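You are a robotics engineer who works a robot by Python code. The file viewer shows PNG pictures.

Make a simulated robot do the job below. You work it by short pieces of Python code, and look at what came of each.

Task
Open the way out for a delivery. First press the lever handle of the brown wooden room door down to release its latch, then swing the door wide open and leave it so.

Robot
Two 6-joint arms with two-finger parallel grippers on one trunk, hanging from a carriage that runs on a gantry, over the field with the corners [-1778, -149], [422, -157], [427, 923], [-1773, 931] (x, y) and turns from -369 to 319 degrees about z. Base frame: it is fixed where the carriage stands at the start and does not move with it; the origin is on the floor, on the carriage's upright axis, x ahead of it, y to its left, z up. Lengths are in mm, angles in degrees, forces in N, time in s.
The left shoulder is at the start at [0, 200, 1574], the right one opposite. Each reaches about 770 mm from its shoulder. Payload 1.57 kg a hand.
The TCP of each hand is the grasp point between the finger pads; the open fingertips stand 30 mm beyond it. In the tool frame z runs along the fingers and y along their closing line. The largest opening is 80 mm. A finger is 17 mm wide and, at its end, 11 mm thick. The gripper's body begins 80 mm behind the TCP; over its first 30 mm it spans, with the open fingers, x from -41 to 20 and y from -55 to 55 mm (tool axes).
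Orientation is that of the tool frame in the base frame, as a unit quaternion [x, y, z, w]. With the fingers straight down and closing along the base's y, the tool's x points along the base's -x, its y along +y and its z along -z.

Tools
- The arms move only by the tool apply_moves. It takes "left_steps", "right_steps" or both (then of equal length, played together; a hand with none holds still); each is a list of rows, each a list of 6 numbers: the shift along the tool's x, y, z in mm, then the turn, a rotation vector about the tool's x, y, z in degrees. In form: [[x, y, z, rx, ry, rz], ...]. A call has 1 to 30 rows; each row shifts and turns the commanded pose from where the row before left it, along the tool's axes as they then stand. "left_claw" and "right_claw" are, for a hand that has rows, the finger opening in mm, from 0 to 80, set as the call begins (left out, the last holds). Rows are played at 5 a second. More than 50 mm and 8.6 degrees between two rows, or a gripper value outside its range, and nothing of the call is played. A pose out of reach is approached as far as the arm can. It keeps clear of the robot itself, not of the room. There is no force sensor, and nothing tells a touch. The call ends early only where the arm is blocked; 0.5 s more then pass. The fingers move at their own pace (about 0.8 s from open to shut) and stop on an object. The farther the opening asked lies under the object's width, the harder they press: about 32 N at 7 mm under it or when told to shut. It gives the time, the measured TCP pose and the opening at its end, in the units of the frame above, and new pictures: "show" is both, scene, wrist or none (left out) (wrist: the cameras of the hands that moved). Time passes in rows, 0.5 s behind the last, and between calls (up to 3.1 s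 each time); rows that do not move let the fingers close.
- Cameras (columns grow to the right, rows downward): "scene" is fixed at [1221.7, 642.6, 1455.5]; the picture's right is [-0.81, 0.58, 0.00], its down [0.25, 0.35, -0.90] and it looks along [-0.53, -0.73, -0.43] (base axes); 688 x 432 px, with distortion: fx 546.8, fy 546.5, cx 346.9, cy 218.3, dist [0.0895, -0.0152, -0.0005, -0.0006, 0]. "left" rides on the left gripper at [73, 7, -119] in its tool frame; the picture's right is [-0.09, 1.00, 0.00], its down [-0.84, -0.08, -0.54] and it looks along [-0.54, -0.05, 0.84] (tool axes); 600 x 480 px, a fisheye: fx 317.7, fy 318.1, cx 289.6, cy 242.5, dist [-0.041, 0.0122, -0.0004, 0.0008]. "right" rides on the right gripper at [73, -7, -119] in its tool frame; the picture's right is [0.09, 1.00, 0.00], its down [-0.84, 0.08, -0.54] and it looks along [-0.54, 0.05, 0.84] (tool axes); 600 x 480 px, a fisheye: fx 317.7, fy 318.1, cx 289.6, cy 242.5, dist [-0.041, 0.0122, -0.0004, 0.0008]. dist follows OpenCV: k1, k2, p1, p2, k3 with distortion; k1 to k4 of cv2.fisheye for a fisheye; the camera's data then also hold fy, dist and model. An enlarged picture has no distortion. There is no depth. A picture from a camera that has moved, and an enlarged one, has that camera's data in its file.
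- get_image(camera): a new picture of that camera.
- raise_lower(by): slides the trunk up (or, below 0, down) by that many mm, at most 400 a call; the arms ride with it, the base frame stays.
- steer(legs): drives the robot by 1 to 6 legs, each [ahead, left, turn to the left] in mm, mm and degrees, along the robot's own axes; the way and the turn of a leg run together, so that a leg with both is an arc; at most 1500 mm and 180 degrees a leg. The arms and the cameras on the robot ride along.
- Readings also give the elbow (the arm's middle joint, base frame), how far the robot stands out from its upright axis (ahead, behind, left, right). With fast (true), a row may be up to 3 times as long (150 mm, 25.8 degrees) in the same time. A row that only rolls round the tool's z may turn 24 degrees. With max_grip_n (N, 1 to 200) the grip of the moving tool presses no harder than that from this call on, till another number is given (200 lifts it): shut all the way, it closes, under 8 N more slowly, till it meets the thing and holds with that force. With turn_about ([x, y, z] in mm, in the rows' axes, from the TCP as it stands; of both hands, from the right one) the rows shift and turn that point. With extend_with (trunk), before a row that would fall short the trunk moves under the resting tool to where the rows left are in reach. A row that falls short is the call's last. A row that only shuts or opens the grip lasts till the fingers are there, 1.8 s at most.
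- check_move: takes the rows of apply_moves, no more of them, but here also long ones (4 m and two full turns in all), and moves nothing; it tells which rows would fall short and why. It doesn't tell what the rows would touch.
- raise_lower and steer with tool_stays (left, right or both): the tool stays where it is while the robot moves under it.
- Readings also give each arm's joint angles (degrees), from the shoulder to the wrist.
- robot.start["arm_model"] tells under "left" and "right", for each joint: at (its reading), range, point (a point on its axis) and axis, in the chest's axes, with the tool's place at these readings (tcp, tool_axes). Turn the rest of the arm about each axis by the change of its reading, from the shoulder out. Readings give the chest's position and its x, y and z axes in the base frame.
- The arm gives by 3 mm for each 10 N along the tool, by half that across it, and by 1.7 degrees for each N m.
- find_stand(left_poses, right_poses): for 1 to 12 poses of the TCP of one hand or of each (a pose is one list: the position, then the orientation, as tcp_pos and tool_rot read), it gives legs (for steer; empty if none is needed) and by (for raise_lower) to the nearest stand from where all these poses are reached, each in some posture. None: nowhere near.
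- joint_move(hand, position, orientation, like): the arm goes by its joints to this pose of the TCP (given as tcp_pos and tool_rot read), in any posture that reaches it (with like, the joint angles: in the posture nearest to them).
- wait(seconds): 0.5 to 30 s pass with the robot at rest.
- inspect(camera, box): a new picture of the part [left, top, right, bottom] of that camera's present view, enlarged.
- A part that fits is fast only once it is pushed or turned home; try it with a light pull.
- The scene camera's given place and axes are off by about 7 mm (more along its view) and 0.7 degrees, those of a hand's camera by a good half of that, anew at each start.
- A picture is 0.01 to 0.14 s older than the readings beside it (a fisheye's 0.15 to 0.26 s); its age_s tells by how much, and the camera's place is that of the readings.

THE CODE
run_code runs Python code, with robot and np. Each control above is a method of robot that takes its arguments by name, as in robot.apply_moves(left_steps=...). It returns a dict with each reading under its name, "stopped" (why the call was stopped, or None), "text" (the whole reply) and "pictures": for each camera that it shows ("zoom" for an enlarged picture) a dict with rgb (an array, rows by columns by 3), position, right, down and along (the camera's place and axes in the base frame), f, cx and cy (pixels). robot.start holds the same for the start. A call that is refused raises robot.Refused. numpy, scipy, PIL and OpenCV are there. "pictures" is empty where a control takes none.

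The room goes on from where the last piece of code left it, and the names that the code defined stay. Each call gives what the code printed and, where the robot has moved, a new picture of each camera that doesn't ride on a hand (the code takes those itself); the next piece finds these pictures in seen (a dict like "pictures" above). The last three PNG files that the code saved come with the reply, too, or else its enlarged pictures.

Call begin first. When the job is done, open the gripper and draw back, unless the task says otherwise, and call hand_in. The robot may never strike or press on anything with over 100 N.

Request:
begin()

```text
The code runs in /workdir/runs/start0.
clock: 0.0
left_tcp_pos: [320.5, 199.2, 1000.4]
left_tool_rot: [0.0, 0.969, 0.0, 0.247]
left_grip_width: 80.0
left_joint angles: [0.0, -8.8, 0.0, 89.2, 0.0, -51.7, 0.0]
left_elbow: [-12.3, 201.3, 1273.2]
right_tcp_pos: [370.6, -386.4, 1000.8]
right_tool_rot: [0.0, 1.0, 0.0, 0.0]
right_grip_width: 80.3
right_joint angles: [26.6, 45.9, 0.0, 9.1, 0.0, -55.0, -26.6]
right_elbow: [214.8, -309.2, 1387.1]
trunk travel left (down, up): [-573.0, 63.0]
robot x, y, heading: [-3.5, 2.6, -0.0]
stands out: [420.0, 94.0, 263.0, 440.0]
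chest position: [-1.7, 0.7, 1573.9]
chest axes: [[1.0, 0.0, 0.0], [0.0, 1.0, 0.0], [0.0, 0.0, 1.0]]
at 0 s; pictures: scene
```

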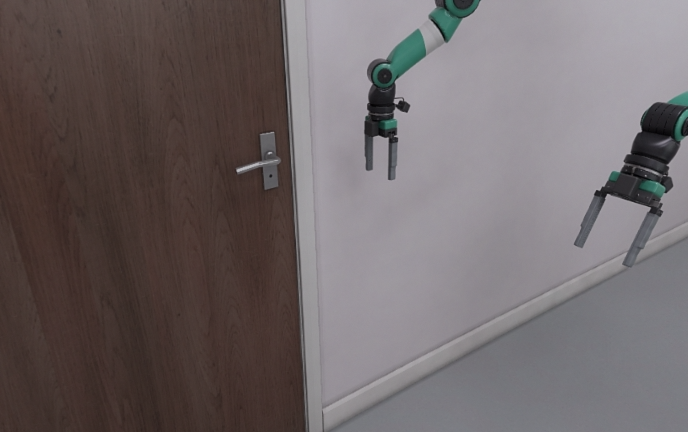

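```python
import json
def strip(d):
    if isinstance(d,dict): return {k:strip(v) for k,v in d.items() if k!='rgb'}
    if isinstance(d,np.ndarray): return d.tolist()
    return d
print(json.dumps(strip(robot.start),default=str))
from PIL import Image
def save(p,name): Image.fromarray(np.asarray(p['rgb']).astype(np.uint8)).save(name)
for c in ['left','right']:
    r=robot.get_image(camera=c)
    print(strip(r))
    save(r['pictures'][c],c+'.png')
r=robot.inspect(camera='scene',box=[200,100,340,220])
save(r['pictures']['zoom'],'z.png');print(strip(r['pictures']))
```

```text
{"stopped": null, "text": "clock: 0.0\nleft_tcp_pos: [320.5, 199.2, 1000.4]\nleft_tool_rot: [0.0, 0.969, 0.0, 0.247]\nleft_grip_width: 80.0\nleft_joint angles: [0.0, -8.8, 0.0, 89.2, 0.0, -51.7, 0.0]\nleft_elbow: [-12.3, 201.3, 1273.2]\nright_tcp_pos: [370.6, -386.4, 1000.8]\nright_tool_rot: [0.0, 1.0, 0.0, 0.0]\nright_grip_width: 80.3\nright_joint angles: [26.6, 45.9, 0.0, 9.1, 0.0, -55.0, -26.6]\nright_elbow: [214.8, -309.2, 1387.1]\ntrunk travel left (down, up): [-573.0, 63.0]\nrobot x, y, heading: [-3.5, 2.6, -0.0]\nstands out: [420.0, 94.0, 263.0, 440.0]\nchest position: [-1.7, 0.7, 1573.9]\nchest axes: [[1.0, 0.0, 0.0], [0.0, 1.0, 0.0], [0.0, 0.0, 1.0]]", "clock": 0.0, "left_tcp_pos": [320.5, 199.2, 1000.4], "left_tool_rot": [0.0, 0.969, 0.0, 0.247], "left_grip_width": 80.0, "left_joint angles": [0.0, -8.8, 0.0, 89.2, 0.0, -51.7, 0.0], "left_elbow": [-12.3, 201.3, 1273.2], "right_tcp_pos": [370.6, -386.4, 1000.8], "right_tool_rot": [0.0, 1.0, 0.0, 0.0], "right_grip_width": 80.3, "right_joint angles": [26.6, 45.9, 0.0, 9.1, 0.0, -55.0, -26.6], "right_elbow": [214.8, -309.2, 1387.1], "trunk travel left (down, up)": [-573.0, 63.0], "robot x, y, heading": [-3.5, 2.6, -0.0], "stands out": [420.0, 94.0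, 263.0, 440.0], "chest position": [-1.7, 0.7, 1573.9], "chest axes": [[1.0, 0.0, 0.0], [0.0, 1.0, 0.0], [0.0, 0.0, 1.0]], "pictures": {"scene": {"position": [1221.7, 642.6, 1455.5], "right": [-0.8111, 0.5849, 0.0], "down": [0.2515, 0.3488, -0.9028], "along": [-0.528, -0.7323, -0.43], "f": 546.8, "cx": 346.9, "cy": 218.3, "fy": 546.5, "dist": [0.0895, -0.0152, -0.0005, -0.0006, 0.0], "model": "radial", "age_s": 0.078}, "right": {"position": [298.0, -391.7, 1117.8], "right": [-0.0912, 0.9958, 0.0011], "down": [0.8372, 0.0761, 0.5416], "along": [0.5393, 0.0502, -0.8406], "f": 317.7, "cx": 289.6, "cy": 242.5, "fy": 318.1, "dist": [-0.041, 0.0122, -0.0004, 0.0008], "model": "fisheye", "age_s": 0.223}, "left": {"position": [200.4, 206.8, 1069.8], "right": [0.0797, 0.9959, 0.0427], "down": [0.4734, -0.0755, 0.8776], "along": [0.8772, -0.0497, -0.4775], "f": 317.7, "cx": 289.6, "cy": 242.5, "fy": 318.1, "dist": [-0.041, 0.0122, -0.0004, 0.0008], "model": "fisheye", "age_s": 0.246}}, "arm_model": {"left": {"at": [0.02, -8.81, 0.0, 89.2, -0.01, -51.69, 0.03], "range": [[-107.0, 107.0], [-66.0, 124.0], [0.0, 0.0], [2.0, 147.0], [-164.0, 164.0], [-55.0, 115.0], [-172.0, 172.0]], "point": [[0.0, 199.6, 95.2], [0.0, 199.6, 0.0], [-13.9, 199.6, -89.8], [-13.4, 199.6, -304.4], [55.2, 199.6, -349.9], [212.8, 199.7, -376.6], [246.4, 199.7, -438.0]], "axis": [[0.0, 0.0, 1.0], [0.0004, -1.0, 0.0], [0.0, 0.0, 0.0], [0.0004, -1.0, 0.0], [-0.986, -0.0004, 0.167], [0.0004, -1.0, -0.0001], [-0.4801, -0.0003, 0.8772]], "slides": [false, false, false, false, false, false, false], "tcp": [320.8, 199.7, -574.0], "tool_axes": [[-0.8772, -0.0008, -0.4801], [-0.0008, 1.0, -0.0001], [0.4801, 0.0003, -0.8772]]}, "right": {"at": [26.65, 45.94, 0.0, 9.06, -0.01, -55.0, -26.65], "range": [[-107.0, 107.0],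 [-66.0, 124.0], [0.0, 0.0], [2.0, 147.0], [-164.0, 164.0], [-55.0, 115.0], [-172.0, 172.0]], "point": [[0.0, -199.6, 95.2], [0.0, -199.6, 0.0], [58.4, -228.9, -63.2], [215.3, -307.6, -186.6], [253.3, -326.7, -257.1], [370.3, -385.4, -348.8], [370.3, -385.4, -418.8]], "axis": [[0.0, 0.0, -1.0], [-0.4485, -0.8938, 0.0], [0.0, 0.0, 0.0], [-0.4485, -0.8938, 0.0], [0.7322, -0.3674, -0.5735], [-0.4485, -0.8938, 0.0001], [0.0001, -0.0001, -1.0]], "slides": [false, false, false, false, false, false, false], "tcp": [370.4, -385.4, -573.8], "tool_axes": [[-1.0, -0.0001, -0.0001], [-0.0001, 1.0, -0.0001], [0.0001, -0.0001, -1.0]]}}}
{'stopped': None, 'text': 'taken', 'taken': '', 'pictures': {'left': {'position': [200.4, 206.8, 1069.8], 'right': [0.0797, 0.9959, 0.0427], 'down': [0.4734, -0.0755, 0.8776], 'along': [0.8772, -0.0497, -0.4775], 'f': 317.7, 'cx': 289.6, 'cy': 242.5, 'fy': 318.1, 'dist': [-0.041, 0.0122, -0.0004, 0.0008], 'model': 'fisheye', 'age_s': 0.246}}}
{'stopped': None, 'text': 'taken', 'taken': '', 'pictures': {'right': {'position': [298.0, -391.7, 1117.8], 'right': [-0.0912, 0.9958, 0.0011], 'down': [0.8372, 0.0761, 0.5416], 'along': [0.5393, 0.0502, -0.8406], 'f': 317.7, 'cx': 289.6, 'cy': 242.5, 'fy': 318.1, 'dist': [-0.041, 0.0122, -0.0004, 0.0008], 'model': 'fisheye', 'age_s': 0.223}}}
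{'zoom': {'position': [1221.7, 642.6, 1455.5], 'right': [-0.8111, 0.5849, 0.0], 'down': [0.2515, 0.3488, -0.9028], 'along': [-0.528, -0.7323, -0.43], 'f': 1982.6, 'cx': 620.8, 'cy': 427.0, 'age_s': 0.078}}
at 0 s; pictures: left.png, right.png, z.png
```

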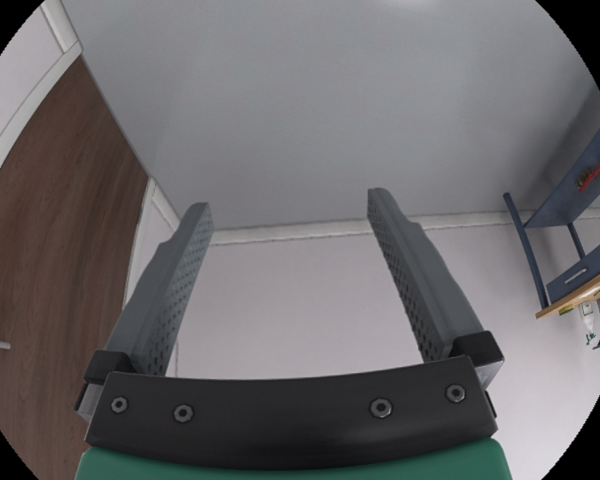

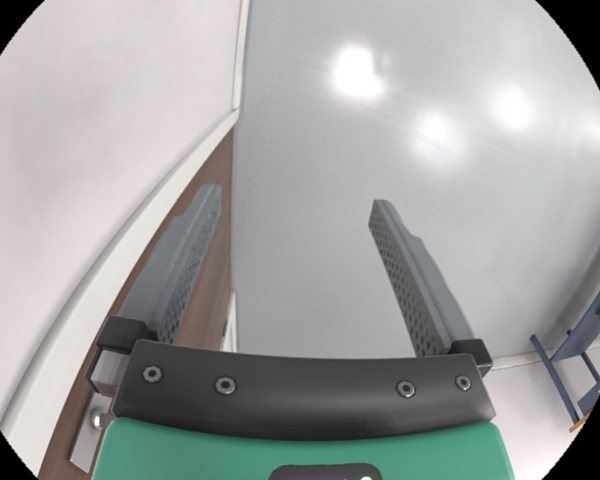

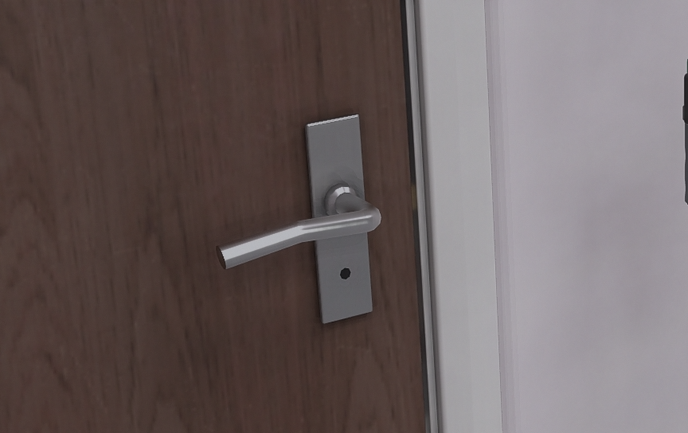

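```python
import cv2
from scipy.spatial.transform import Rotation as Rot
np.set_printoptions(precision=1,suppress=True)
def ray(p,u,v):
    K=np.array([[p['f'],0,p['cx']],[0,p.get('fy',p['f']),p['cy']],[0,0,1.]])
    pt=np.array([[[u,v]]],float)
    m=p.get('model')
    if m=='fisheye':
        x,y=(u-p['cx'])/p['f'],(v-p['cy'])/p['fy']
        td=np.hypot(x,y); th=td; k=p['dist']
        for _ in range(30): th=td/(1+k[0]*th**2+k[1]*th**4+k[2]*th**6+k[3]*th**8)
        d=np.array([np.sin(th)*x/max(td,1e-9),np.sin(th)*y/max(td,1e-9),np.cos(th)])
    elif m=='radial':
        q=cv2.undistortPoints(pt,K,np.array(p['dist']))[0,0]; d=np.array([q[0],q[1],1])
    else: d=np.array([(u-p['cx'])/p['f'],(v-p['cy'])/p['f'],1])
    d=d[0]*np.array(p['right'])+d[1]*np.array(p['down'])+d[2]*np.array(p['along'])
    return np.array(p['position'],float),d/np.linalg.norm(d)
def proj(p,X):
    d=np.array(X,float)-np.array(p['position'])
    c=np.array([d@np.array(p['right']),d@np.array(p['down']),d@np.array(p['along'])])
    m=p.get('model')
    if m=='fisheye':
        r=np.hypot(c[0],c[1]);th=np.arctan2(r,c[2]);k=p['dist']
        td=th*(1+k[0]*th**2+k[1]*th**4+k[2]*th**6+k[3]*th**8)
        return np.array([p['cx']+p['f']*td*c[0]/r,p['cy']+p['fy']*td*c[1]/r])
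    x,y=c[0]/c[2],c[1]/c[2]
    if m=='radial':
        k=p['dist'];r2=x*x+y*y;s=1+k[0]*r2+k[1]*r2*r2
        x,y=x*s+2*k[2]*x*y+k[3]*(r2+2*x*x),y*s+k[2]*(r2+2*y*y)+2*k[3]*x*y
    return np.array([p['cx']+p['f']*x,p['cy']+p.get('fy',p['f'])*y])
def hit(p,u,v,ax,val):
    o,d=ray(p,u,v);return o+d*(val-o[ax])/d[ax]
def tri(rs):
    A=np.zeros((3,3));b=np.zeros(3)
    for o,d in rs:
        M=np.eye(3)-np.outer(d,d);A+=M;b+=M@o
    X=np.linalg.solve(A,b)
    return X,[round(float(np.linalg.norm(np.cross(X-o,d))),1) for o,d in rs]
S=robot.start['pictures']['scene'];L0=robot.start['pictures']['left'];R0=robot.start['pictures']['right']
Z0=r['pictures']['zoom']
print('scene floor',hit(S,330,430,2,0),hit(S,687,237,2,0))
print('left floor',hit(L0,82,52,2,0),hit(L0,149,176,2,0),hit(L0,215,230,2,0),hit(L0,505,211,2,0),hit(L0,506,195,2,0))
print('right floor',hit(R0,239,120,2,0),hit(R0,234,289,2,0),hit(R0,248,10,2,0))
print(tri([ray(Z0,222,257),ray(L0,9,346)]))
print(tri([ray(Z0,340,197),ray(R0,95,416)]))
r=robot.inspect(camera='left',box=[0,0,240,300]);save(r['pictures']['zoom'],'z1.png')
r=robot.inspect(camera='right',box=[160,220,300,380]);save(r['pictures']['zoom'],'z2.png')
```

```text
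scene floor [ 457.6 -514.8   -0. ] [-1971.7  -519.2     0. ]
left floor [ 527.  -568.5    0. ] [1315.  -583.6    0. ] [1916.8 -377.4    0. ] [1928.9 1737.5    0. ] [1720.5 1625.8    0. ]
right floor [ 518.3 -550.3    0. ] [1298.7 -562.6    0. ] [ 111.4 -546.8    0. ]
(array([ 710.5, -515.5, 1007.5]), [15.6, 15.6])
(array([ 599.3, -565.4, 1003.8]), [7.0, 7.0])
at 0 s; pictures: z1.png, z2.png
```

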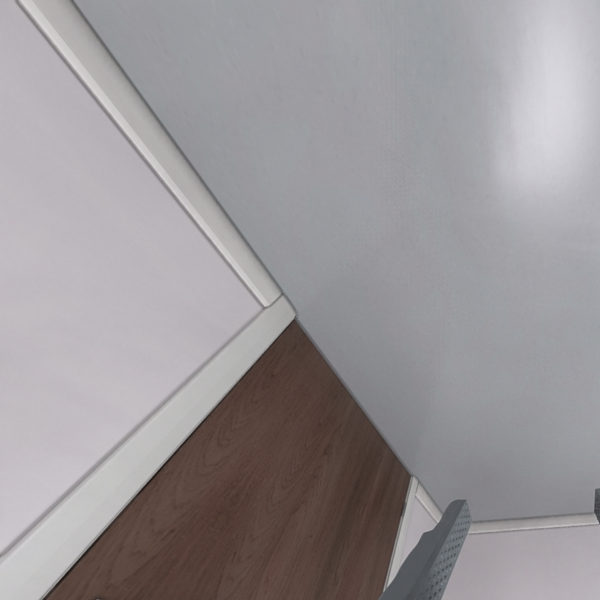

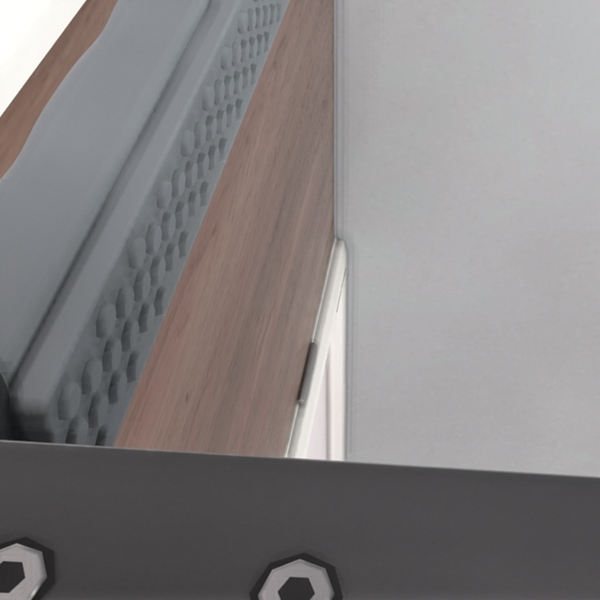

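```python
from scipy.optimize import least_squares
AM=robot.start['arm_model']
def fk(hand,q):
    m=AM[hand];T=np.eye(4);pts=[]
    for i in range(7):
        a=np.array(m['axis'][i]);p=np.array(m['point'][i])
        pts.append((T@np.r_[p,1])[:3])
        if np.linalg.norm(a)<.5: continue
        R=Rot.from_rotvec(a/np.linalg.norm(a)*np.radians(q[i]-m['at'][i])).as_matrix()
        A=np.eye(4);A[:3,:3]=R;A[:3,3]=p-R@p;T=T@A
    return (T@np.r_[m['tcp'],1])[:3],T[:3,:3]@np.array(m['tool_axes']),pts
print(AM['left']['tool_axes'],Rot.from_quat(robot.start['left_tool_rot']).as_matrix().round(3).tolist())
st=dict(robot.start)
def upd(r):
    for k,v in r.items():
        if k not in('pictures','text'): st[k]=v
    return r
def show(r=None):
    for k in ['stopped','clock','left_tcp_pos','left_tool_rot','left_grip_width','left_joint angles','left_elbow','right_tcp_pos','right_tool_rot','right_grip_width','right_joint angles','robot x, y, heading','chest position','trunk travel left (down, up)','stands out']: print(k,st.get(k))
r=upd(robot.joint_move(hand='right',position=[280,-200,1010],orientation=[0,0.969,0,0.247],like=[0,-10,0,89,0,-50,0]))
show()
```

```text
[[-0.8772, -0.0008, -0.4801], [-0.0008, 1.0, -0.0001], [0.4801, 0.0003, -0.8772]] [[-0.878, 0.0, 0.479], [0.0, 1.0, 0.0], [-0.479, 0.0, -0.878]]
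stopped None
clock 2.7
left_tcp_pos [320.6, 199.3, 1000.4]
left_tool_rot [0.0, 0.969, 0.0, 0.247]
left_grip_width 80.0
left_joint angles [0.0, -8.8, 0.0, 89.1, 0.0, -51.7, 0.0]
left_elbow [-12.3, 201.3, 1273.2]
right_tcp_pos [279.5, -199.6, 1010.0]
right_tool_rot [0.003, 0.969, 0.0, 0.248]
right_grip_width 80.3
right_joint angles [-0.1, -16.8, 0.0, 98.6, -0.2, -53.1, 0.5]
robot x, y, heading [-3.5, 2.6, -0.0]
chest position [-1.7, 0.7, 1574.1]
trunk travel left (down, up) [-573.0, 63.0]
stands out [343.0, 107.0, 263.0, 263.0]
at 3 s; pictures: scene
```

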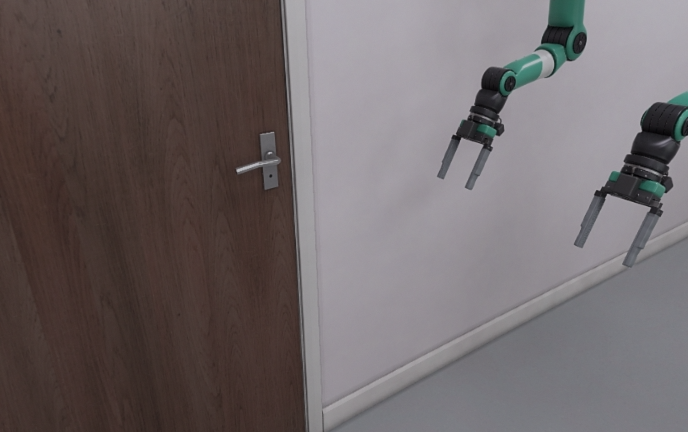

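```python
_fk=fk
def fk(hand,q):
    m=AM[hand];T=np.eye(4);pts=[]
    for i in range(7):
        a=np.array(m['axis'][i]);p=np.array(m['point'][i])
        pts.append((T@np.r_[p,1])[:3])
        if np.linalg.norm(a)<.5: continue
        R=Rot.from_rotvec(a/np.linalg.norm(a)*np.radians(q[i]-m['at'][i])).as_matrix()
        A=np.eye(4);A[:3,:3]=R;A[:3,3]=p-R@p;T=T@A
    return (T@np.r_[m['tcp'],1])[:3],T[:3,:3]@np.array(m['tool_axes']).T,pts
def Rz(a): return Rot.from_euler('z',a,degrees=True).as_matrix()
def Ry(a): return Rot.from_euler('y',a,degrees=True).as_matrix()
def Rx(a): return Rot.from_euler('x',a,degrees=True).as_matrix()
IDX=[0,1,3,4,5,6]
def ik(hand,P,R,stand,q0):
    x,y,h,z=stand
    Pc=Rz(h).T@(np.array(P)-[x,y,z]);Rc=Rz(h).T@R
    rg=np.array(AM[hand]['range'])[IDX]
    def f(v):
        q=np.zeros(7);q[IDX]=v
        p,Rr,_=fk(hand,q)
        return np.r_[p-Pc,200*Rot.from_matrix(Rr@Rc.T).as_rotvec()]
    s=least_squares(f,np.clip(np.array(q0,float)[IDX],rg[:,0]+.1,rg[:,1]-.1),bounds=(rg[:,0],rg[:,1]))
    q=np.zeros(7);q[IDX]=s.x
    return q,round(float(np.linalg.norm(s.fun)),1)
def frame(z,x):
    z=np.array(z,float);z/=np.linalg.norm(z);x=np.array(x,float);x-=z*(x@z);x/=np.linalg.norm(x)
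    return np.c_[x,np.cross(z,x),z]
H=np.array([1310,-565,0.]);PV=np.array([595,-515,1005.])
def hpose(th,al,R0,P0):
    P=PV+Ry(al)@(P0-PV);R=Ry(al)@R0
    return H+Rz(-th)@(P-H),Rz(-th)@R
for xs in (1,-1):
  R0_=frame([0,-1,0],[xs,0,0]);P0=PV+[80,0,0]
  for zc in (1200,1300,1400):
    print('x sign',xs,'chest',zc)
    q=[0,0,0,90,0,0,90*xs]
    for th,al,y in [(0,0,50),(0,45,50),(10,45,150),(20,0,250),(30,0,300),(40,0,350)]:
        P,R=hpose(th,al,R0_,P0)
        q,e=ik('left',P,R,(400,y,-90,zc),q);print(th,al,P,q,e)
r=upd(robot.steer(legs=[[300,250,0],[0,0,-90]]));show()
```

```text
x sign 1 chest 1200
0 0 [ 675. -515. 1005.] [ 11.3  17.8   0.   83.7  99.1 -10.1 172. ] 49.9
0 45 [ 651.6 -515.   948.4] [  3.2  14.3   0.   89.2 164.   11.8 150.7] 25.1
10 45 [ 670.3 -401.4  948.4] [  4.7  12.2   0.   87.8 164.    4.7 151.6] 62.9
20 0 [ 730.4 -300.8 1005. ] [ 31.8  31.9   0.   62.3 100.1 -54.7 172. ] 49.4
30 0 [ 785.1 -204.2 1005. ] [ 37.4  26.4   0.   69.5 101.4 -55.  172. ] 74.1
40 0 [ 855.7 -118.5 1005. ] [ 43.7  26.7   0.   69.2 102.  -55.  172. ] 122.3
x sign 1 chest 1300
0 0 [ 675. -515. 1005.] [ 12.3  15.8   0.   75.4  98.1 -12.2 172. ] 11.3
0 45 [ 651.6 -515.   948.4] [  8.3  16.5   0.   63.6 142.3 -13.  172. ] 2.4
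10 45 [ 670.3 -401.4  948.4] [ 15.7  21.5   0.   47.5 138.  -34.7 172. ] 27.5
20 0 [ 730.4 -300.8 1005. ] [ 31.6  27.7   0.   57.7  95.8 -52.4 172. ] 8.0
30 0 [ 785.1 -204.2 1005. ] [ 38.   23.8   0.   62.8  95.5 -55.  172. ] 52.1
40 0 [ 855.7 -118.5 1005. ] [ 44.2  24.5   0.   62.2  94.6 -55.  172. ] 111.4
x sign 1 chest 1400
0 0 [ 675. -515. 1005.] [ 12.5  23.    0.   42.1 152.2 -27.7 115. ] 0.0
0 45 [ 651.6 -515.   948.4] [  9.4  31.2   0.   16.3 164.  -39.9 146.8] 19.8
10 45 [ 670.3 -401.4  948.4] [ 17.6  32.    0.   14.4 142.3 -46.2 161.3] 20.3
20 0 [ 730.4 -300.8 1005. ] [ 30.6  37.    0.   19.5 113.9 -55.  139.6] 13.7
30 0 [ 785.1 -204.2 1005. ] [ 38.2  27.3   0.   42.7  97.  -55.  159. ] 54.2
40 0 [ 855.7 -118.5 1005. ] [ 44.6  28.9   0.   42.6  91.4 -55.  161.5] 110.9
x sign -1 chest 1200
0 0 [ 675. -515. 1005.] [ 12.5  18.1   0.  100.4  25.  -30.8  68.2] 0.0
0 45 [ 651.6 -515.   948.4] [  8.7  14.6   0.   91.5  28.9 -18.2 107.3] 0.0
10 45 [ 670.3 -401.4  948.4] [ 18.4  15.3   0.   90.4  63.3 -32.2  75.7] 0.0
20 0 [ 730.4 -300.8 1005. ] [ 31.5  27.2   0.   85.3  73.  -54.9  27.9] 0.0
30 0 [ 785.1 -204.2 1005. ] [ 38.   23.4   0.   85.5  83.1 -55.   20.1] 53.4
40 0 [ 855.7 -118.5 1005. ] [ 44.5  24.2   0.   82.1  88.7 -55.   16.3] 110.7
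x sign -1 chest 1300
0 0 [ 675. -515. 1005.] [ 12.5  15.1   0.   80.3  67.2 -13.6  23.4] 0.0
0 45 [ 651.6 -515.   948.4] [  8.7  16.3   0.   64.5 136.1 -12.6  -1.8] 0.0
10 45 [ 670.3 -401.4  948.4] [ 18.4  17.2   0.   63.2 107.1 -29.9  25.4] 0.0
20 0 [ 730.4 -300.8 1005. ] [ 31.5  26.2   0.   62.7  90.9 -51.5  -1.4] 0.0
30 0 [ 785.1 -204.2 1005. ] [ 38.2  22.4   0.   68.6  89.6 -55.    1.1] 49.6
40 0 [ 855.7 -118.5 1005. ] [ 44.4  23.1   0.   67.5  89.9 -55.    0.6] 110.0
x sign -1 chest 1400
0 0 [ 675. -515. 1005.] [ 12.5  23.    0.   42.1 152.2 -27.7 -65. ] 0.0
0 45 [ 651.6 -515.   948.4] [  9.4  31.2   0.   16.3 164.  -39.9 -33.2] 19.8
10 45 [ 670.3 -401.4  948.4] [ 17.6  32.    0.   14.4 142.3 -46.2 -18.7] 20.4
20 0 [ 730.4 -300.8 1005. ] [ 30.6  37.    0.   19.4 113.9 -55.  -40.4] 13.7
30 0 [ 785.1 -204.2 1005. ] [ 38.2  27.3   0.   42.7  97.  -55.  -21.1] 54.2
40 0 [ 855.7 -118.5 1005. ] [ 44.6  28.9   0.   42.6  91.4 -55.  -18.5] 111.0
stopped None
clock 8.9
left_tcp_pos [491.9, -77.7, 999.5]
left_tool_rot [0.69, 0.68, -0.177, 0.173]
left_grip_width 80.0
left_joint angles [0.0, -8.8, 0.0, 89.1, -0.1, -51.7, 0.1]
left_elbow [497.6, 256.4, 1270.9]
right_tcp_pos [92.5, -29.3, 1010.4]
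right_tool_rot [0.693, 0.677, -0.177, 0.173]
right_grip_width 80.3
right_joint angles [0.1, -16.9, 0.0, 98.6, 0.1, -53.0, 0.1]
robot x, y, heading [295.9, 244.2, -91.1]
chest position [296.8, 246.8, 1574.0]
trunk travel left (down, up) [-574.0, 62.0]
stands out [343.0, 107.0, 263.0, 263.0]
at 9 s; pictures: scene
```

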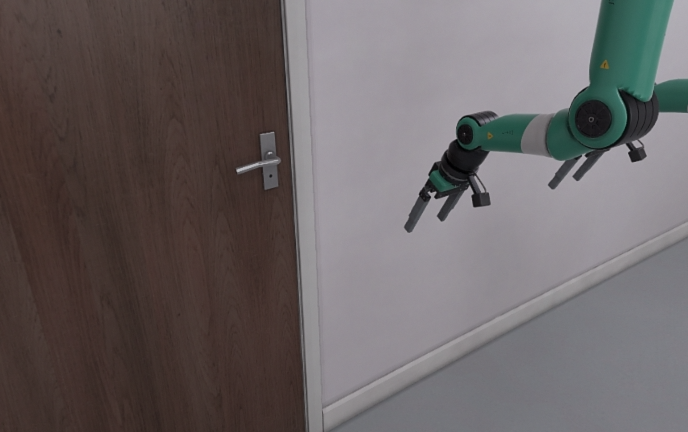

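```python
R0_=frame([0,-1,0],[1,0,0]);P0=PV+[80,0,0]
for zc in (1330,1380,1420):
    print('chest',zc)
    q=[10,10,0,60,-30,30,-60]
    P=P0+[0,150,0];q,e=ik('left',P,R0_,(410,-10,-90,zc),q);print('pre',P,q,e)
    for th,al,y in [(0,0,-10),(0,20,-10),(0,45,-10),(5,45,-10),(10,45,-10),(10,0,-10),(20,0,100),(30,0,150),(40,0,250),(50,0,300)]:
        P,R=hpose(th,al,R0_,P0)
        q,e=ik('left',P,R,(410,y,-90,zc),q);print(th,al,P,q,e)
```

```text
chest 1330
pre [ 675. -365. 1005.] [ 26.7 -23.4   0.  113.3 -89.9  26.7  -0.2] 0.0
0 0 [ 675. -515. 1005.] [ 13.1   3.4   0.   88.7 -99.1  13.3   9.3] 0.0
0 20 [ 670.2 -515.   977.6] [ 12.2   4.1   0.   81.2 -69.2  13.1  -1.3] 0.0
0 45 [ 651.6 -515.   948.4] [  8.5   5.2   0.   72.5 -35.   15.  -10.9] 0.0
5 45 [ 658.4 -457.8  948.4] [ 17.   -4.5   0.   83.7 -65.1  24.4  18. ] 0.0
10 45 [ 670.3 -401.4  948.4] [ 30.4 -11.4   0.   90.3 -77.3  41.7  28.2] 0.0
10 0 [ 693.3 -405.5 1005. ] [ 35.2 -10.7   0.  103.7 -92.9  45.3   4.2] 0.0
20 0 [ 730.4 -300.8 1005. ] [ 46.2   0.8   0.   91.9 -91.2  66.3   2.9] 0.0
30 0 [ 785.1 -204.2 1005. ] [ 61.   11.7   0.   77.8 -90.   91.1  -0.4] 0.0
40 0 [ 855.7 -118.5 1005. ] [ 63.4  47.1   0.   14.4 -96.5 101.4 -29.2] 1.7
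50 0 [ 940.1  -46.4 1005. ] [  69.8   53.2    0.    14.4 -104.4  104.5  -26.2] 61.3
chest 1380
pre [ 675. -365. 1005.] [ 26.7 -21.1   0.   99.4 -68.   29.  -24.7] 0.0
0 0 [ 675. -515. 1005.] [ 13.1   5.6   0.   73.6 -51.3  16.9 -40. ] 0.0
0 20 [ 670.2 -515.   977.6] [ 12.2   7.8   0.   63.5 -34.1  22.2 -37.9] 0.0
0 45 [ 651.6 -515.   948.4] [  8.5  11.3   0.   50.3 -17.5  29.5 -29.6] 0.0
5 45 [ 658.4 -457.8  948.4] [ 17.    0.2   0.   65.1 -44.   32.7  -5.9] 0.0
10 45 [ 670.3 -401.4  948.4] [ 30.4  -7.    0.   72.8 -64.3  46.   10.3] 0.0
10 0 [ 693.3 -405.5 1005. ] [ 35.2  -8.9   0.   89.7 -81.   46.  -12.9] 0.0
20 0 [ 730.4 -300.8 1005. ] [ 46.2   2.8   0.   77.1 -85.6  66.6 -11. ] 0.0
30 0 [ 785.1 -204.2 1005. ] [ 61.   14.8   0.   60.8 -90.3  91.  -14.4] 0.0
40 0 [ 855.7 -118.5 1005. ] [ 63.7  43.1   0.   14.4 -98.1  96.7 -33.4] 22.6
50 0 [ 940.1  -46.4 1005. ] [  70.    49.5    0.    14.4 -106.8   99.9  -30.3] 79.3
chest 1420
pre [ 675. -365. 1005.] [ 26.7 -17.9   0.   86.6 -54.2  33.7 -40.9] 0.0
0 0 [ 675. -515. 1005.] [ 13.1   9.7   0.   57.5 -31.   26.2 -61.6] 0.0
0 20 [ 670.2 -515.   977.6] [ 12.2  14.7   0.   41.8 -21.4  35.5 -52.3] 0.0
0 45 [ 651.6 -515.   948.4] [  8.4  24.9   0.   14.4 -10.9  50.1 -38.1] 5.7
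5 45 [ 658.4 -457.8  948.4] [ 17.3  25.2   0.    2.  -24.8  66.8 -34. ] 8.8
10 45 [ 670.3 -401.4  948.4] [ 31.2  21.5   0.    2.  -43.6  76.6 -29. ] 19.0
10 0 [ 693.3 -405.5 1005. ] [ 37.1  25.6   0.    2.  -50.3  82.1 -69.1] 49.0
20 0 [ 730.4 -300.8 1005. ] [ 47.   32.4   0.    2.  -70.6  83.2 -57.8] 28.1
30 0 [ 785.1 -204.2 1005. ] [ 61.   37.5   0.    2.  -90.8  92.  -50.5] 6.3
40 0 [ 855.7 -118.5 1005. ] [ 63.8  40.3   0.   14.4 -99.3  92.6 -36.3] 40.4
50 0 [ 940.1  -46.4 1005. ] [  70.    46.8    0.    14.4 -108.5   95.9  -33.3] 94.8
at 9 s; pictures: none, as the robot has not moved
```

```python
def pose(h): return np.array(st[h+'_tcp_pos'],float),Rot.from_quat(st[h+'_tool_rot']).as_matrix()
def quat(R): return Rot.from_matrix(R).as_quat().round(5).tolist()
def stand(): 
    x,y,h=st['robot x, y, heading'];return (st['chest position'][0],st['chest position'][1],h,st['chest position'][2])
cmd={}
def rows_to(P,R,wps,step=25,astep=5):
    rows=[]
    for (P2,R2) in wps:
        P2=np.array(P2,float)
        rv=Rot.from_matrix(R.T@R2).as_rotvec()
        n=int(max(1,np.ceil(np.linalg.norm(P2-P)/step),np.ceil(np.degrees(np.linalg.norm(rv))/astep)))
        Pa,Ra=P.copy(),R.copy()
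        for i in range(1,n+1):
            Pn=Pa+(P2-Pa)*i/n;Rn=Ra@Rot.from_rotvec(rv*i/n).as_matrix()
            rows.append([float(v) for v in np.r_[R.T@(Pn-P),np.degrees(Rot.from_matrix(R.T@Rn).as_rotvec())]])
            P,R=Pn,Rn
    return rows
def go(h,wps,step=25,astep=5,claw=None,frm=None,**kw):
    P,R=frm if frm is not None else pose(h)
    rows=rows_to(P,R,wps,step,astep)
    for i in range(0,len(rows),30):
        a={h+'_steps':rows[i:i+30]}
        if claw is not None: a[h+'_claw']=claw
        r=upd(robot.apply_moves(**a,**kw))
        if r['stopped']: print('STOPPED',r['text']);break
    cmd[h]=(np.array(wps[-1][0],float),wps[-1][1])
    P,R=pose(h)
    print(h,'at',P,'err',P-cmd[h][0],'rot err',np.degrees(Rot.from_matrix(R@cmd[h][1].T).as_rotvec()),'grip',st[h+'_grip_width'],'q',st[h+'_joint angles'])
    return r
def pic(c,name=None):
    p=robot.get_image(camera=c)['pictures'][c]
    if name: save(p,name)
    return p
def zoom(c,box,name=None):
    p=robot.inspect(camera=c,box=[int(b) for b in box])['pictures']['zoom']
    if name: save(p,name)
    return p
upd(robot.raise_lower(by=-214))
R0_=frame([0,-1,0],[1,0,0])
P=np.array([640,-230,1005.])
q,e=ik('left',P,R0_,stand(),[10,10,0,60,-30,30,-60]);print(q,e)
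r=upd(robot.joint_move(hand='left',position=P.tolist(),orientation=quat(R0_),like=q.tolist()));show()
A1=pic('left','a1.png')
```

```text
[ 31.2   4.3   0.   79.7 -79.8  30.7 -11.8] 0.0
stopped None
clock 14.3
left_tcp_pos [640.5, -230.2, 1005.1]
left_tool_rot [0.706, 0.0, 0.0, 0.708]
left_grip_width 80.0
left_joint angles [31.0, 4.3, 0.0, 80.0, -80.0, 30.6, -11.5]
left_elbow [523.5, 196.7, 1060.6]
right_tcp_pos [93.3, -30.5, 797.7]
right_tool_rot [0.692, 0.678, -0.176, 0.172]
right_grip_width 80.3
right_joint angles [0.1, -16.8, 0.0, 98.4, 0.0, -52.9, 0.1]
robot x, y, heading [295.9, 244.2, -91.0]
chest position [296.7, 245.8, 1362.3]
trunk travel left (down, up) [-360.0, 276.0]
stands out [501.0, 107.0, 446.0, 263.0]
at 14 s; pictures: scene, a1.png
```

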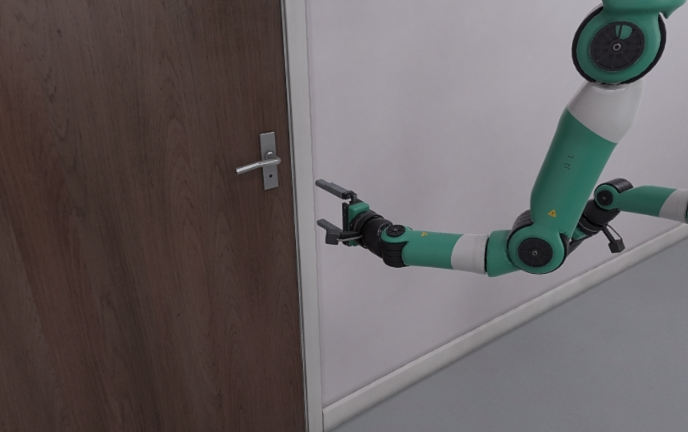

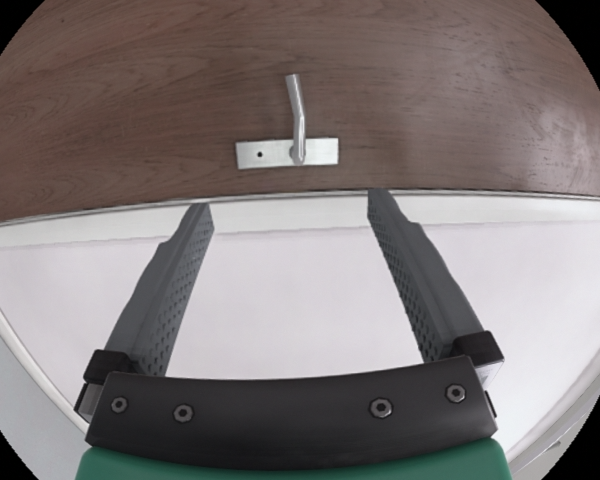

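```python
ZA=zoom('left',[220,50,360,190],'za.png')
def drive_to(x,y,h=None,**kw):
    x0,y0,h0=st['robot x, y, heading']
    d=Rz(h0).T@np.array([x-x0,y-y0,0])
    r=upd(robot.steer(legs=[[float(d[0]),float(d[1]),0.0 if h is None else float(h-h0)]],**kw))
    print('robot',st['robot x, y, heading'],r['stopped']);return r
drive_to(400,120)
show()
def zat(c,X,half,name):
    p=pic(c);u,v=proj(p,X)
    u=min(max(u,half),600-half);v=min(max(v,half),480-half)
    return zoom(c,[u-half,v-half,u+half,v+half],name)
go('left',[([700,-360,1085],R0_)])
ZB=zat('left',[640,-540,1000],110,'zb.png')
go('left',[([600,-370,945],R0_)])
ZC=zat('left',[640,-540,1000],120,'zc.png')
```

```text
robot [398.6, 121.6, -91.0] None
stopped None
clock 16.0
left_tcp_pos [743.2, -355.1, 1005.5]
left_tool_rot [0.706, 0.0, 0.0, 0.708]
left_grip_width 80.0
left_joint angles [31.0, 4.3, 0.0, 79.9, -79.9, 30.6, -11.6]
left_elbow [629.6, 70.0, 1061.3]
right_tcp_pos [196.0, -154.8, 796.6]
right_tool_rot [0.692, 0.678, -0.177, 0.173]
right_grip_width 80.3
right_joint angles [0.1, -16.8, 0.0, 98.3, 0.0, -52.9, 0.2]
robot x, y, heading [398.6, 121.6, -91.0]
chest position [401.4, 121.7, 1360.2]
trunk travel left (down, up) [-361.0, 275.0]
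stands out [501.0, 107.0, 446.0, 263.0]
left at [ 700.  -360.3 1084.1] err [ 0.  -0.3 -0.9] rot err [-0.1  0.1  0.1] grip 80.0 q [22.4, 0.5, 0.0, 103.7, -121.9, 25.5, 34.6]
left at [ 599.6 -371.9  944.4] err [-0.4 -1.9 -0.6] rot err [-0.2  0.1  0.1] grip 80.0 q [0.8, 4.8, 0.0, 63.2, 0.7, 22.2, -90.6]
at 19 s; pictures: scene, za.png, zb.png, zc.png
```

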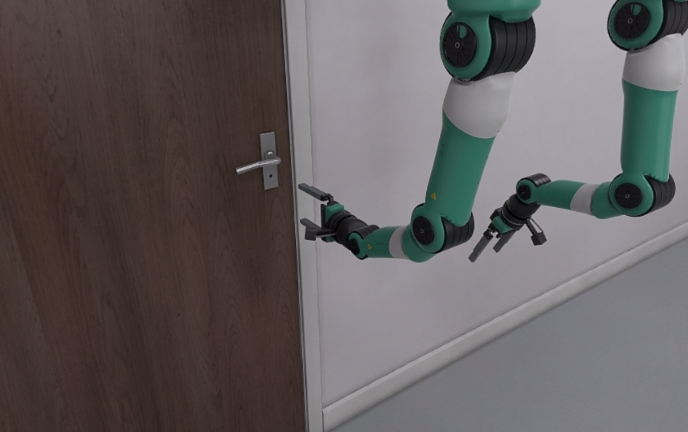

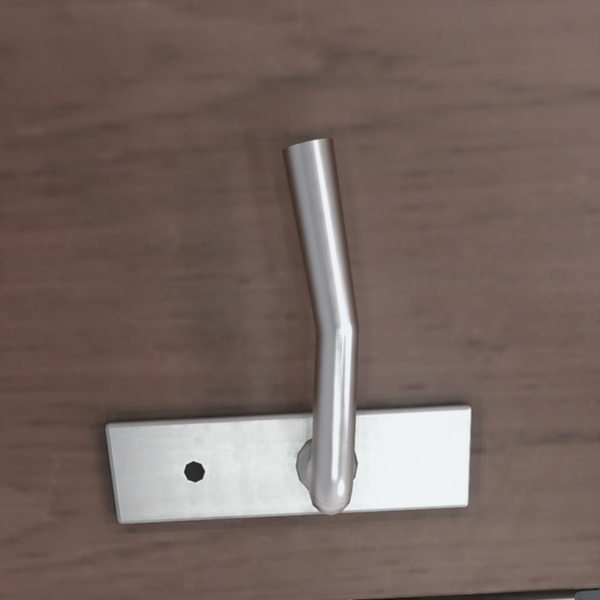

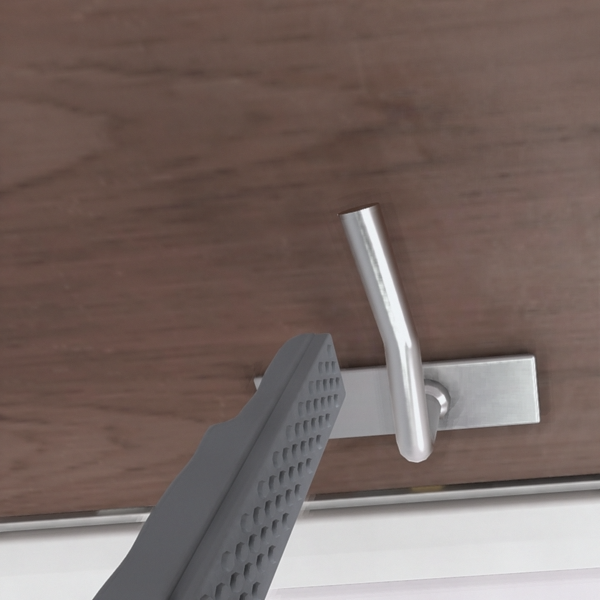

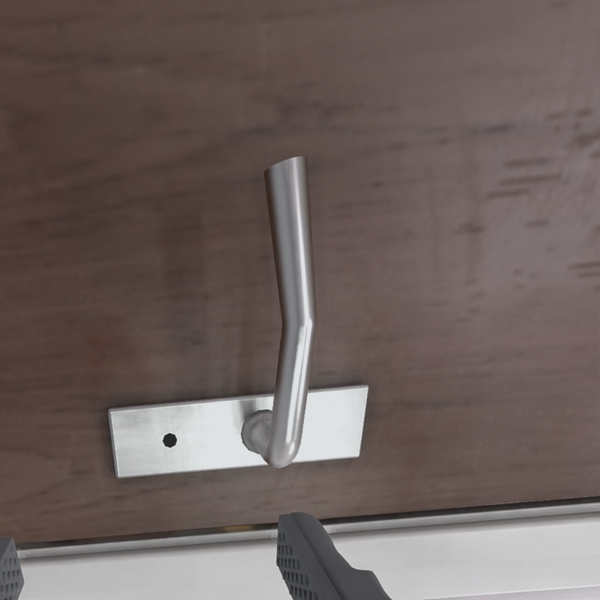

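```python
pts={'tip':[(307,145),(359,210),(285,165),(222,257)],
'bend':[(337,328),(401,345),(298,323),(303,231)],
'elbow':[(330,495),(414,444),(279,453),(371,217)],
'key':[(194,471),None,(170,440),(345,273)],
'TL':[(471,406),(535,355),(368,386),(306,124)],
'TR':[(468,506),(539,422),(359,457),(358,115)],
'BL':[(106,424),(255,378),(109,409),(323,323)],
'BR':[(118,523),None,(117,477),(372,311)]}
F={}
for k,v in pts.items():
    rs=[ray(p,*uv) for p,uv in zip([ZA,ZB,ZC],v[:3]) if uv]
    X,e=tri(rs);F[k]=X
    print(k,X,e,'scene proj',proj(Z0,X),v[3], 'with scene',tri(rs+[ray(Z0,*v[3])]))
```

```text
tip [ 700.  -531.8 1015. ] [4.6, 4.3, 6.3] scene proj [226.1 212.8] (222, 257) with scene (array([ 704.2, -514.9, 1009.3]), [8.5, 13.5, 0.2, 19.7])
bend [ 641.5 -525.2 1022.2] [4.5, 5.5, 6.0] scene proj [308.3 188.7] (303, 231) with scene (array([ 649.7, -503.7, 1016.7]), [7.3, 14.6, 1.4, 17.4])
elbow [ 577.6 -537.4 1016.7] [6.1, 4.3, 5.2] scene proj [382.1 174.5] (371, 217) with scene (array([ 592.4, -510.4, 1011.8]), [9.1, 14.7, 1.1, 17.1])
key [ 591.7 -539.1  958.1] [3.4, 3.4] scene proj [367.8 256.3] (345, 273) with scene (array([ 597.1, -541.1,  954.6]), [9.9, 3.8, 13.4])
TL [ 596.7 -587.2 1081. ] [8.5, 5.5, 6.7] scene proj [318.2  73.6] (306, 124) with scene (array([ 612.1, -553.4, 1070.6]), [12.2, 16.1, 2.8, 18.6])
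TR [ 553.3 -585.7 1080. ] [9.1, 5.6, 6.7] scene proj [373.6  65.9] (358, 115) with scene (array([ 573.6, -549.6, 1069.6]), [12.9, 16.3, 2.8, 17.4])
BL [ 599.5 -587.2  922.1] [4.6, 5.7, 5.2] scene proj [329.  285.8] (323, 323) with scene (array([ 607.9, -569. ,  920.6]), [5.5, 14.1, 3.1, 19.3])
BR [ 576.8 -529.4  926.7] [3.4, 3.4] scene proj [395.1 297. ] (372, 311) with scene (array([ 579.9, -537.1,  922.4]), [9.4, 4.3, 12.9])
at 19 s; pictures: none, as the robot has not moved
```

```python
for k,v in pts.items():
    if v[1]: print(k,tri([ray(ZB,*v[1]),ray(ZC,*v[2])]),tri([ray(ZA,*v[0]),ray(ZC,*v[2])]),tri([ray(ZA,*v[0]),ray(ZB,*v[1])]))
for z in (ZA,ZB,ZC): print(strip(z))
def zat(c,X,half,name):
    upd(robot.wait(seconds=0.5))
    p=pic(c);u,v=proj(p,X)
    u=min(max(u,half),600-half);v=min(max(v,half),480-half)
    return zoom(c,[u-half,v-half,u+half,v+half],name)
ZC2=zat('left',[640,-540,1000],120,'zc.png')
go('left',[([600,-370,1090],R0_)])
ZD=zat('left',[640,-540,1000],120,'zd.png')
go('left',[([680,-400,1010],R0_)])
ZE=zat('left',[640,-540,1000],120,'ze.png')
```

```text
tip (array([ 702.3, -531.2, 1016.1]), [4.8, 4.8]) (array([ 700.1, -509. , 1010.5]), [4.1, 4.1]) (array([ 694.3, -550.3, 1013.8]), [1.0, 1.0])
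bend (array([ 643.4, -524.1, 1024. ]), [5.3, 5.3]) (array([ 645.7, -505.4, 1017.1]), [3.7, 3.7]) (array([ 634.2, -538.4, 1021.4]), [3.2, 3.2])
elbow (array([ 580.5, -535.4, 1019.4]), [3.5, 3.5]) (array([ 587.6, -509. , 1011.4]), [4.1, 4.1]) (array([ 566.6, -554.2, 1014.2]), [3.2, 3.2])
TL (array([ 600.3, -585.9, 1084. ]), [4.2, 4.2]) (array([ 605.7, -550.3, 1068.7]), [5.3, 5.3]) (array([ 579.7, -622.6, 1082.8]), [3.8, 3.8])
TR (array([ 557.3, -584. , 1083.3]), [4.0, 4.0]) (array([ 566.6, -548.6, 1067.7]), [5.8, 5.8]) (array([ 534. , -618. , 1081.2]), [4.5, 4.5])
BL (array([ 601.6, -583.8,  925.3]), [4.8, 4.8]) (array([ 613.4, -533. ,  927.5]), [2.5, 2.5]) (array([ 591.9, -600.2,  917.7]), [3.8, 3.8])
{'position': [713.4, -110.2, 1011.3], 'right': [-0.0922, 0.0008, 0.9958], 'down': [-0.8374, 0.5409, -0.078], 'along': [-0.5387, -0.841, -0.0492], 'f': 1083.1, 'cx': 298.1, 'cy': 780.3, 'age_s': 0.253}
{'position': [773.8, -241.0, 1089.5], 'right': [-0.0915, 0.0017, 0.9958], 'down': [-0.8369, 0.5418, -0.0778], 'along': [-0.5397, -0.8405, -0.0482], 'f': 693.3, 'cx': 512.4, 'cy': 423.6, 'age_s': 0.254}
{'position': [672.9, -252.0, 951.0], 'right': [-0.0915, 0.0044, 0.9958], 'down': [-0.8377, 0.5402, -0.0794], 'along': [-0.5383, -0.8415, -0.0458], 'f': 512.6, 'cx': 147.5, 'cy': 603.9, 'age_s': 0.239}
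left at [ 601.9 -368.6 1090.8] err [1.9 1.4 0.8] rot err [0.3 0.  0. ] grip 80.0 q [1.0, -1.4, 0.0, 107.9, 0.3, -16.8, -90.3]
left at [ 664.5 -393.3 1029. ] err [-15.5   6.7  19. ] rot err [ 0.6  0.2 -0.3] grip 80.0 q [13.7, 4.5, 0.0, 86.3, 82.9, -13.0, -172.7]
at 23 s; pictures: scene, zc.png, zd.png, ze.png
```

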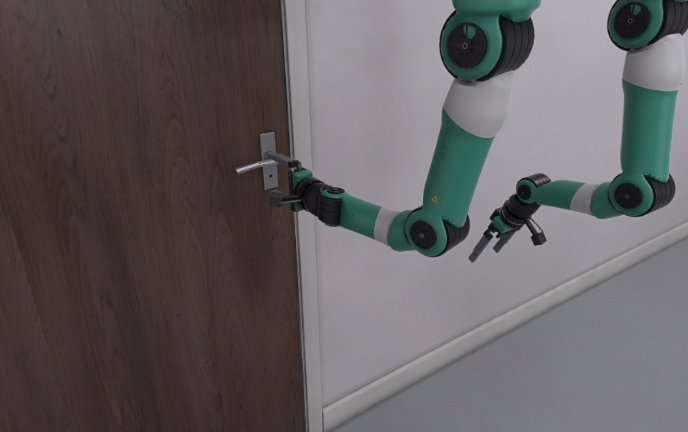

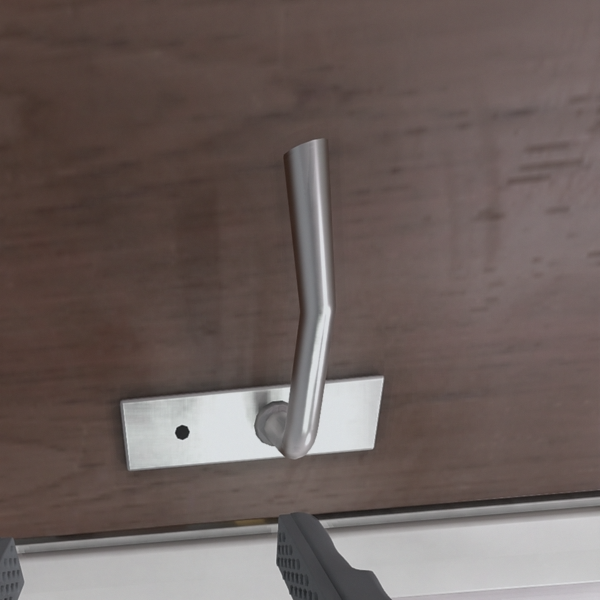

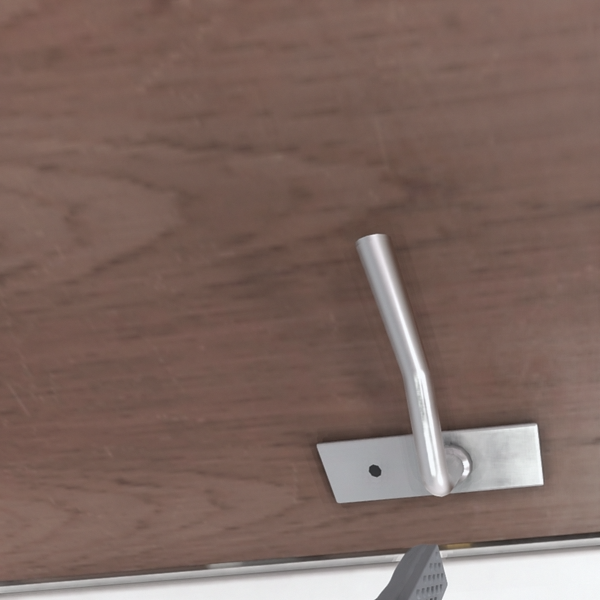

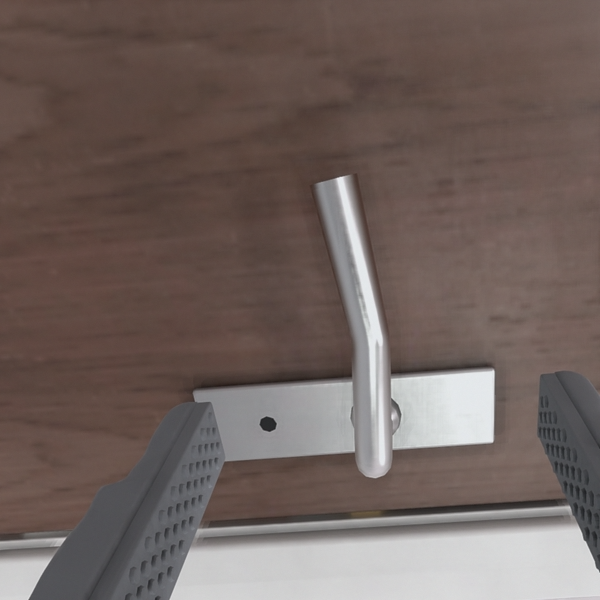

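```python
pts={'tip':[(307,145),(305,147),(372,238),(334,180),(222,257)],
'bend':[(337,328),(317,311),(414,372),(370,340),(303,231)],
'elbow':[(330,495),(295,443),(437,483),(374,461),(371,217)],
'key':[(194,471),(182,432),(375,471),(268,424),(345,273)],
'TL':[(471,406),(384,376),(537,424),(494,368),(306,124)],
'TR':[(468,506),(374,448),(544,485),(493,442),(358,115)],
'BL':[(106,424),(121,401),(317,444),(193,390),(323,323)],
'BR':[(118,523),(128,471),(337,503),None,(372,311)]}
F={}
for k,v in pts.items():
    rs=[ray(p,*uv) for p,uv in zip([ZA,ZC2,ZD,ZE],v[:4]) if uv]
    X,e=tri(rs);F[k]=X
    print(k,X,e,'noA',tri(rs[1:]),'scene proj',proj(Z0,X),v[4])
```

```text
tip [ 705.9 -510.  1015.3] [9.5, 2.8, 3.7, 3.4] noA (array([ 709.2, -513.4, 1016. ]), [0.1, 0.5, 0.7]) scene proj [232.4 223. ] (222, 257)
bend [ 651.  -505.5 1021.9] [9.4, 3.0, 3.8, 2.8] noA (array([ 654. , -505.6, 1023.2]), [0.4, 0.6, 0.5]) scene proj [309.5 199.3] (303, 231)
elbow [ 590.6 -516.6 1017.1] [10.8, 4.9, 3.3, 3.0] noA (array([ 595.1, -513.8, 1019.2]), [0.4, 0.4, 0.6]) scene proj [380.5 185.1] (371, 217)
key [ 589.1 -565.1  961.2] [9.9, 5.1, 2.9, 2.3] noA (array([ 593.5, -560.6,  964.3]), [0.6, 0.7, 1.1]) scene proj [353.  241.1] (345, 273)
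TL [ 609.4 -562.1 1076.9] [13.1, 4.9, 4.1, 4.5] noA (array([ 613.4, -562.7, 1078.9]), [0.8, 0.7, 1.2]) scene proj [319.4  90.3] (306, 124)
TR [ 567.8 -563.8 1076.9] [13.9, 6.1, 4.2, 4.0] noA (array([ 572.9, -561.9, 1078.9]), [0.9, 1.0, 1.4]) scene proj [371.1  80.2] (358, 115)
BL [ 610.4 -566.9  926.9] [8.9, 4.6, 2.7, 2.3] noA (array([ 614.2, -562.5,  930.3]), [0.8, 0.6, 1.4]) scene proj [328.6 291.1] (323, 323)
BR [ 568.8 -563.5  926.1] [9.0, 5.4, 3.8] noA (array([ 573.2, -560.7,  930.5]), [0.1, 0.1]) scene proj [381.3 281.3] (372, 311)
at 23 s; pictures: none, as the robot has not moved
```

```python
go('left',[([630,-350,1080],R0_),([610,-240,1080],R0_)],step=40)
P=np.array([670,-230,1010.])
q,e=ik('left',P,R0_,stand(),[10,10,0,60,-30,30,-60]);print(q,e)
r=upd(robot.joint_move(hand='left',position=P.tolist(),orientation=quat(R0_),like=q.tolist()))
drive_to(400,10)
upd(robot.wait(seconds=.5));show()
p=pic('left');P,R=pose('left')
z=zoom('left',[160,140,440,300])
im=np.ascontiguousarray(z['rgb']).copy()
for sx in(-8.5,8.5):
    for sy in(-40,40):
        for sz in (30,0):
            u=proj(z,P+R@[sx,sy,sz]);cv2.circle(im,(int(u[0]),int(u[1])),2,(255,0,0),-1);print(sx,sy,sz,u)
Image.fromarray(im).save('f.png')
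```

```text
left at [ 607.7 -240.2 1080.3] err [-2.3 -0.2  0.3] rot err [ 0.2 -0.2  0.2] grip 80.0 q [3.7, -26.3, 0.0, 125.7, 14.8, -9.9, -104.8]
[ 30.2 -23.3   0.  107.  -79.   29.8 -12.6] 0.0
robot [404.0, 9.6, -91.1] None
stopped None
clock 30.5
left_tcp_pos [670.1, -341.0, 1009.3]
left_tool_rot [0.709, 0.0, 0.001, 0.706]
left_grip_width 80.0
left_joint angles [30.5, -23.1, 0.0, 106.8, -79.2, 30.1, -12.6]
left_elbow [557.6, 84.2, 1069.8]
right_tcp_pos [196.9, -266.4, 795.9]
right_tool_rot [0.692, 0.678, -0.176, 0.172]
right_grip_width 80.3
right_joint angles [0.1, -16.8, 0.0, 98.3, 0.0, -52.9, 0.2]
robot x, y, heading [404.0, 9.2, -91.1]
chest position [400.5, 10.1, 1361.6]
trunk travel left (down, up) [-361.0, 275.0]
stands out [377.0, 141.0, 370.0, 263.0]
-8.5 -40 30 [135.7 329.5]
-8.5 -40 0 [112.2 393. ]
-8.5 40 30 [418.3 306.5]
-8.5 40 0 [444.  367.8]
8.5 -40 30 [122.  275.7]
8.5 -40 0 [ 94.5 333.7]
8.5 40 30 [420.8 250.1]
8.5 40 0 [448.7 304.9]
at 30 s; pictures: scene, f.png
```

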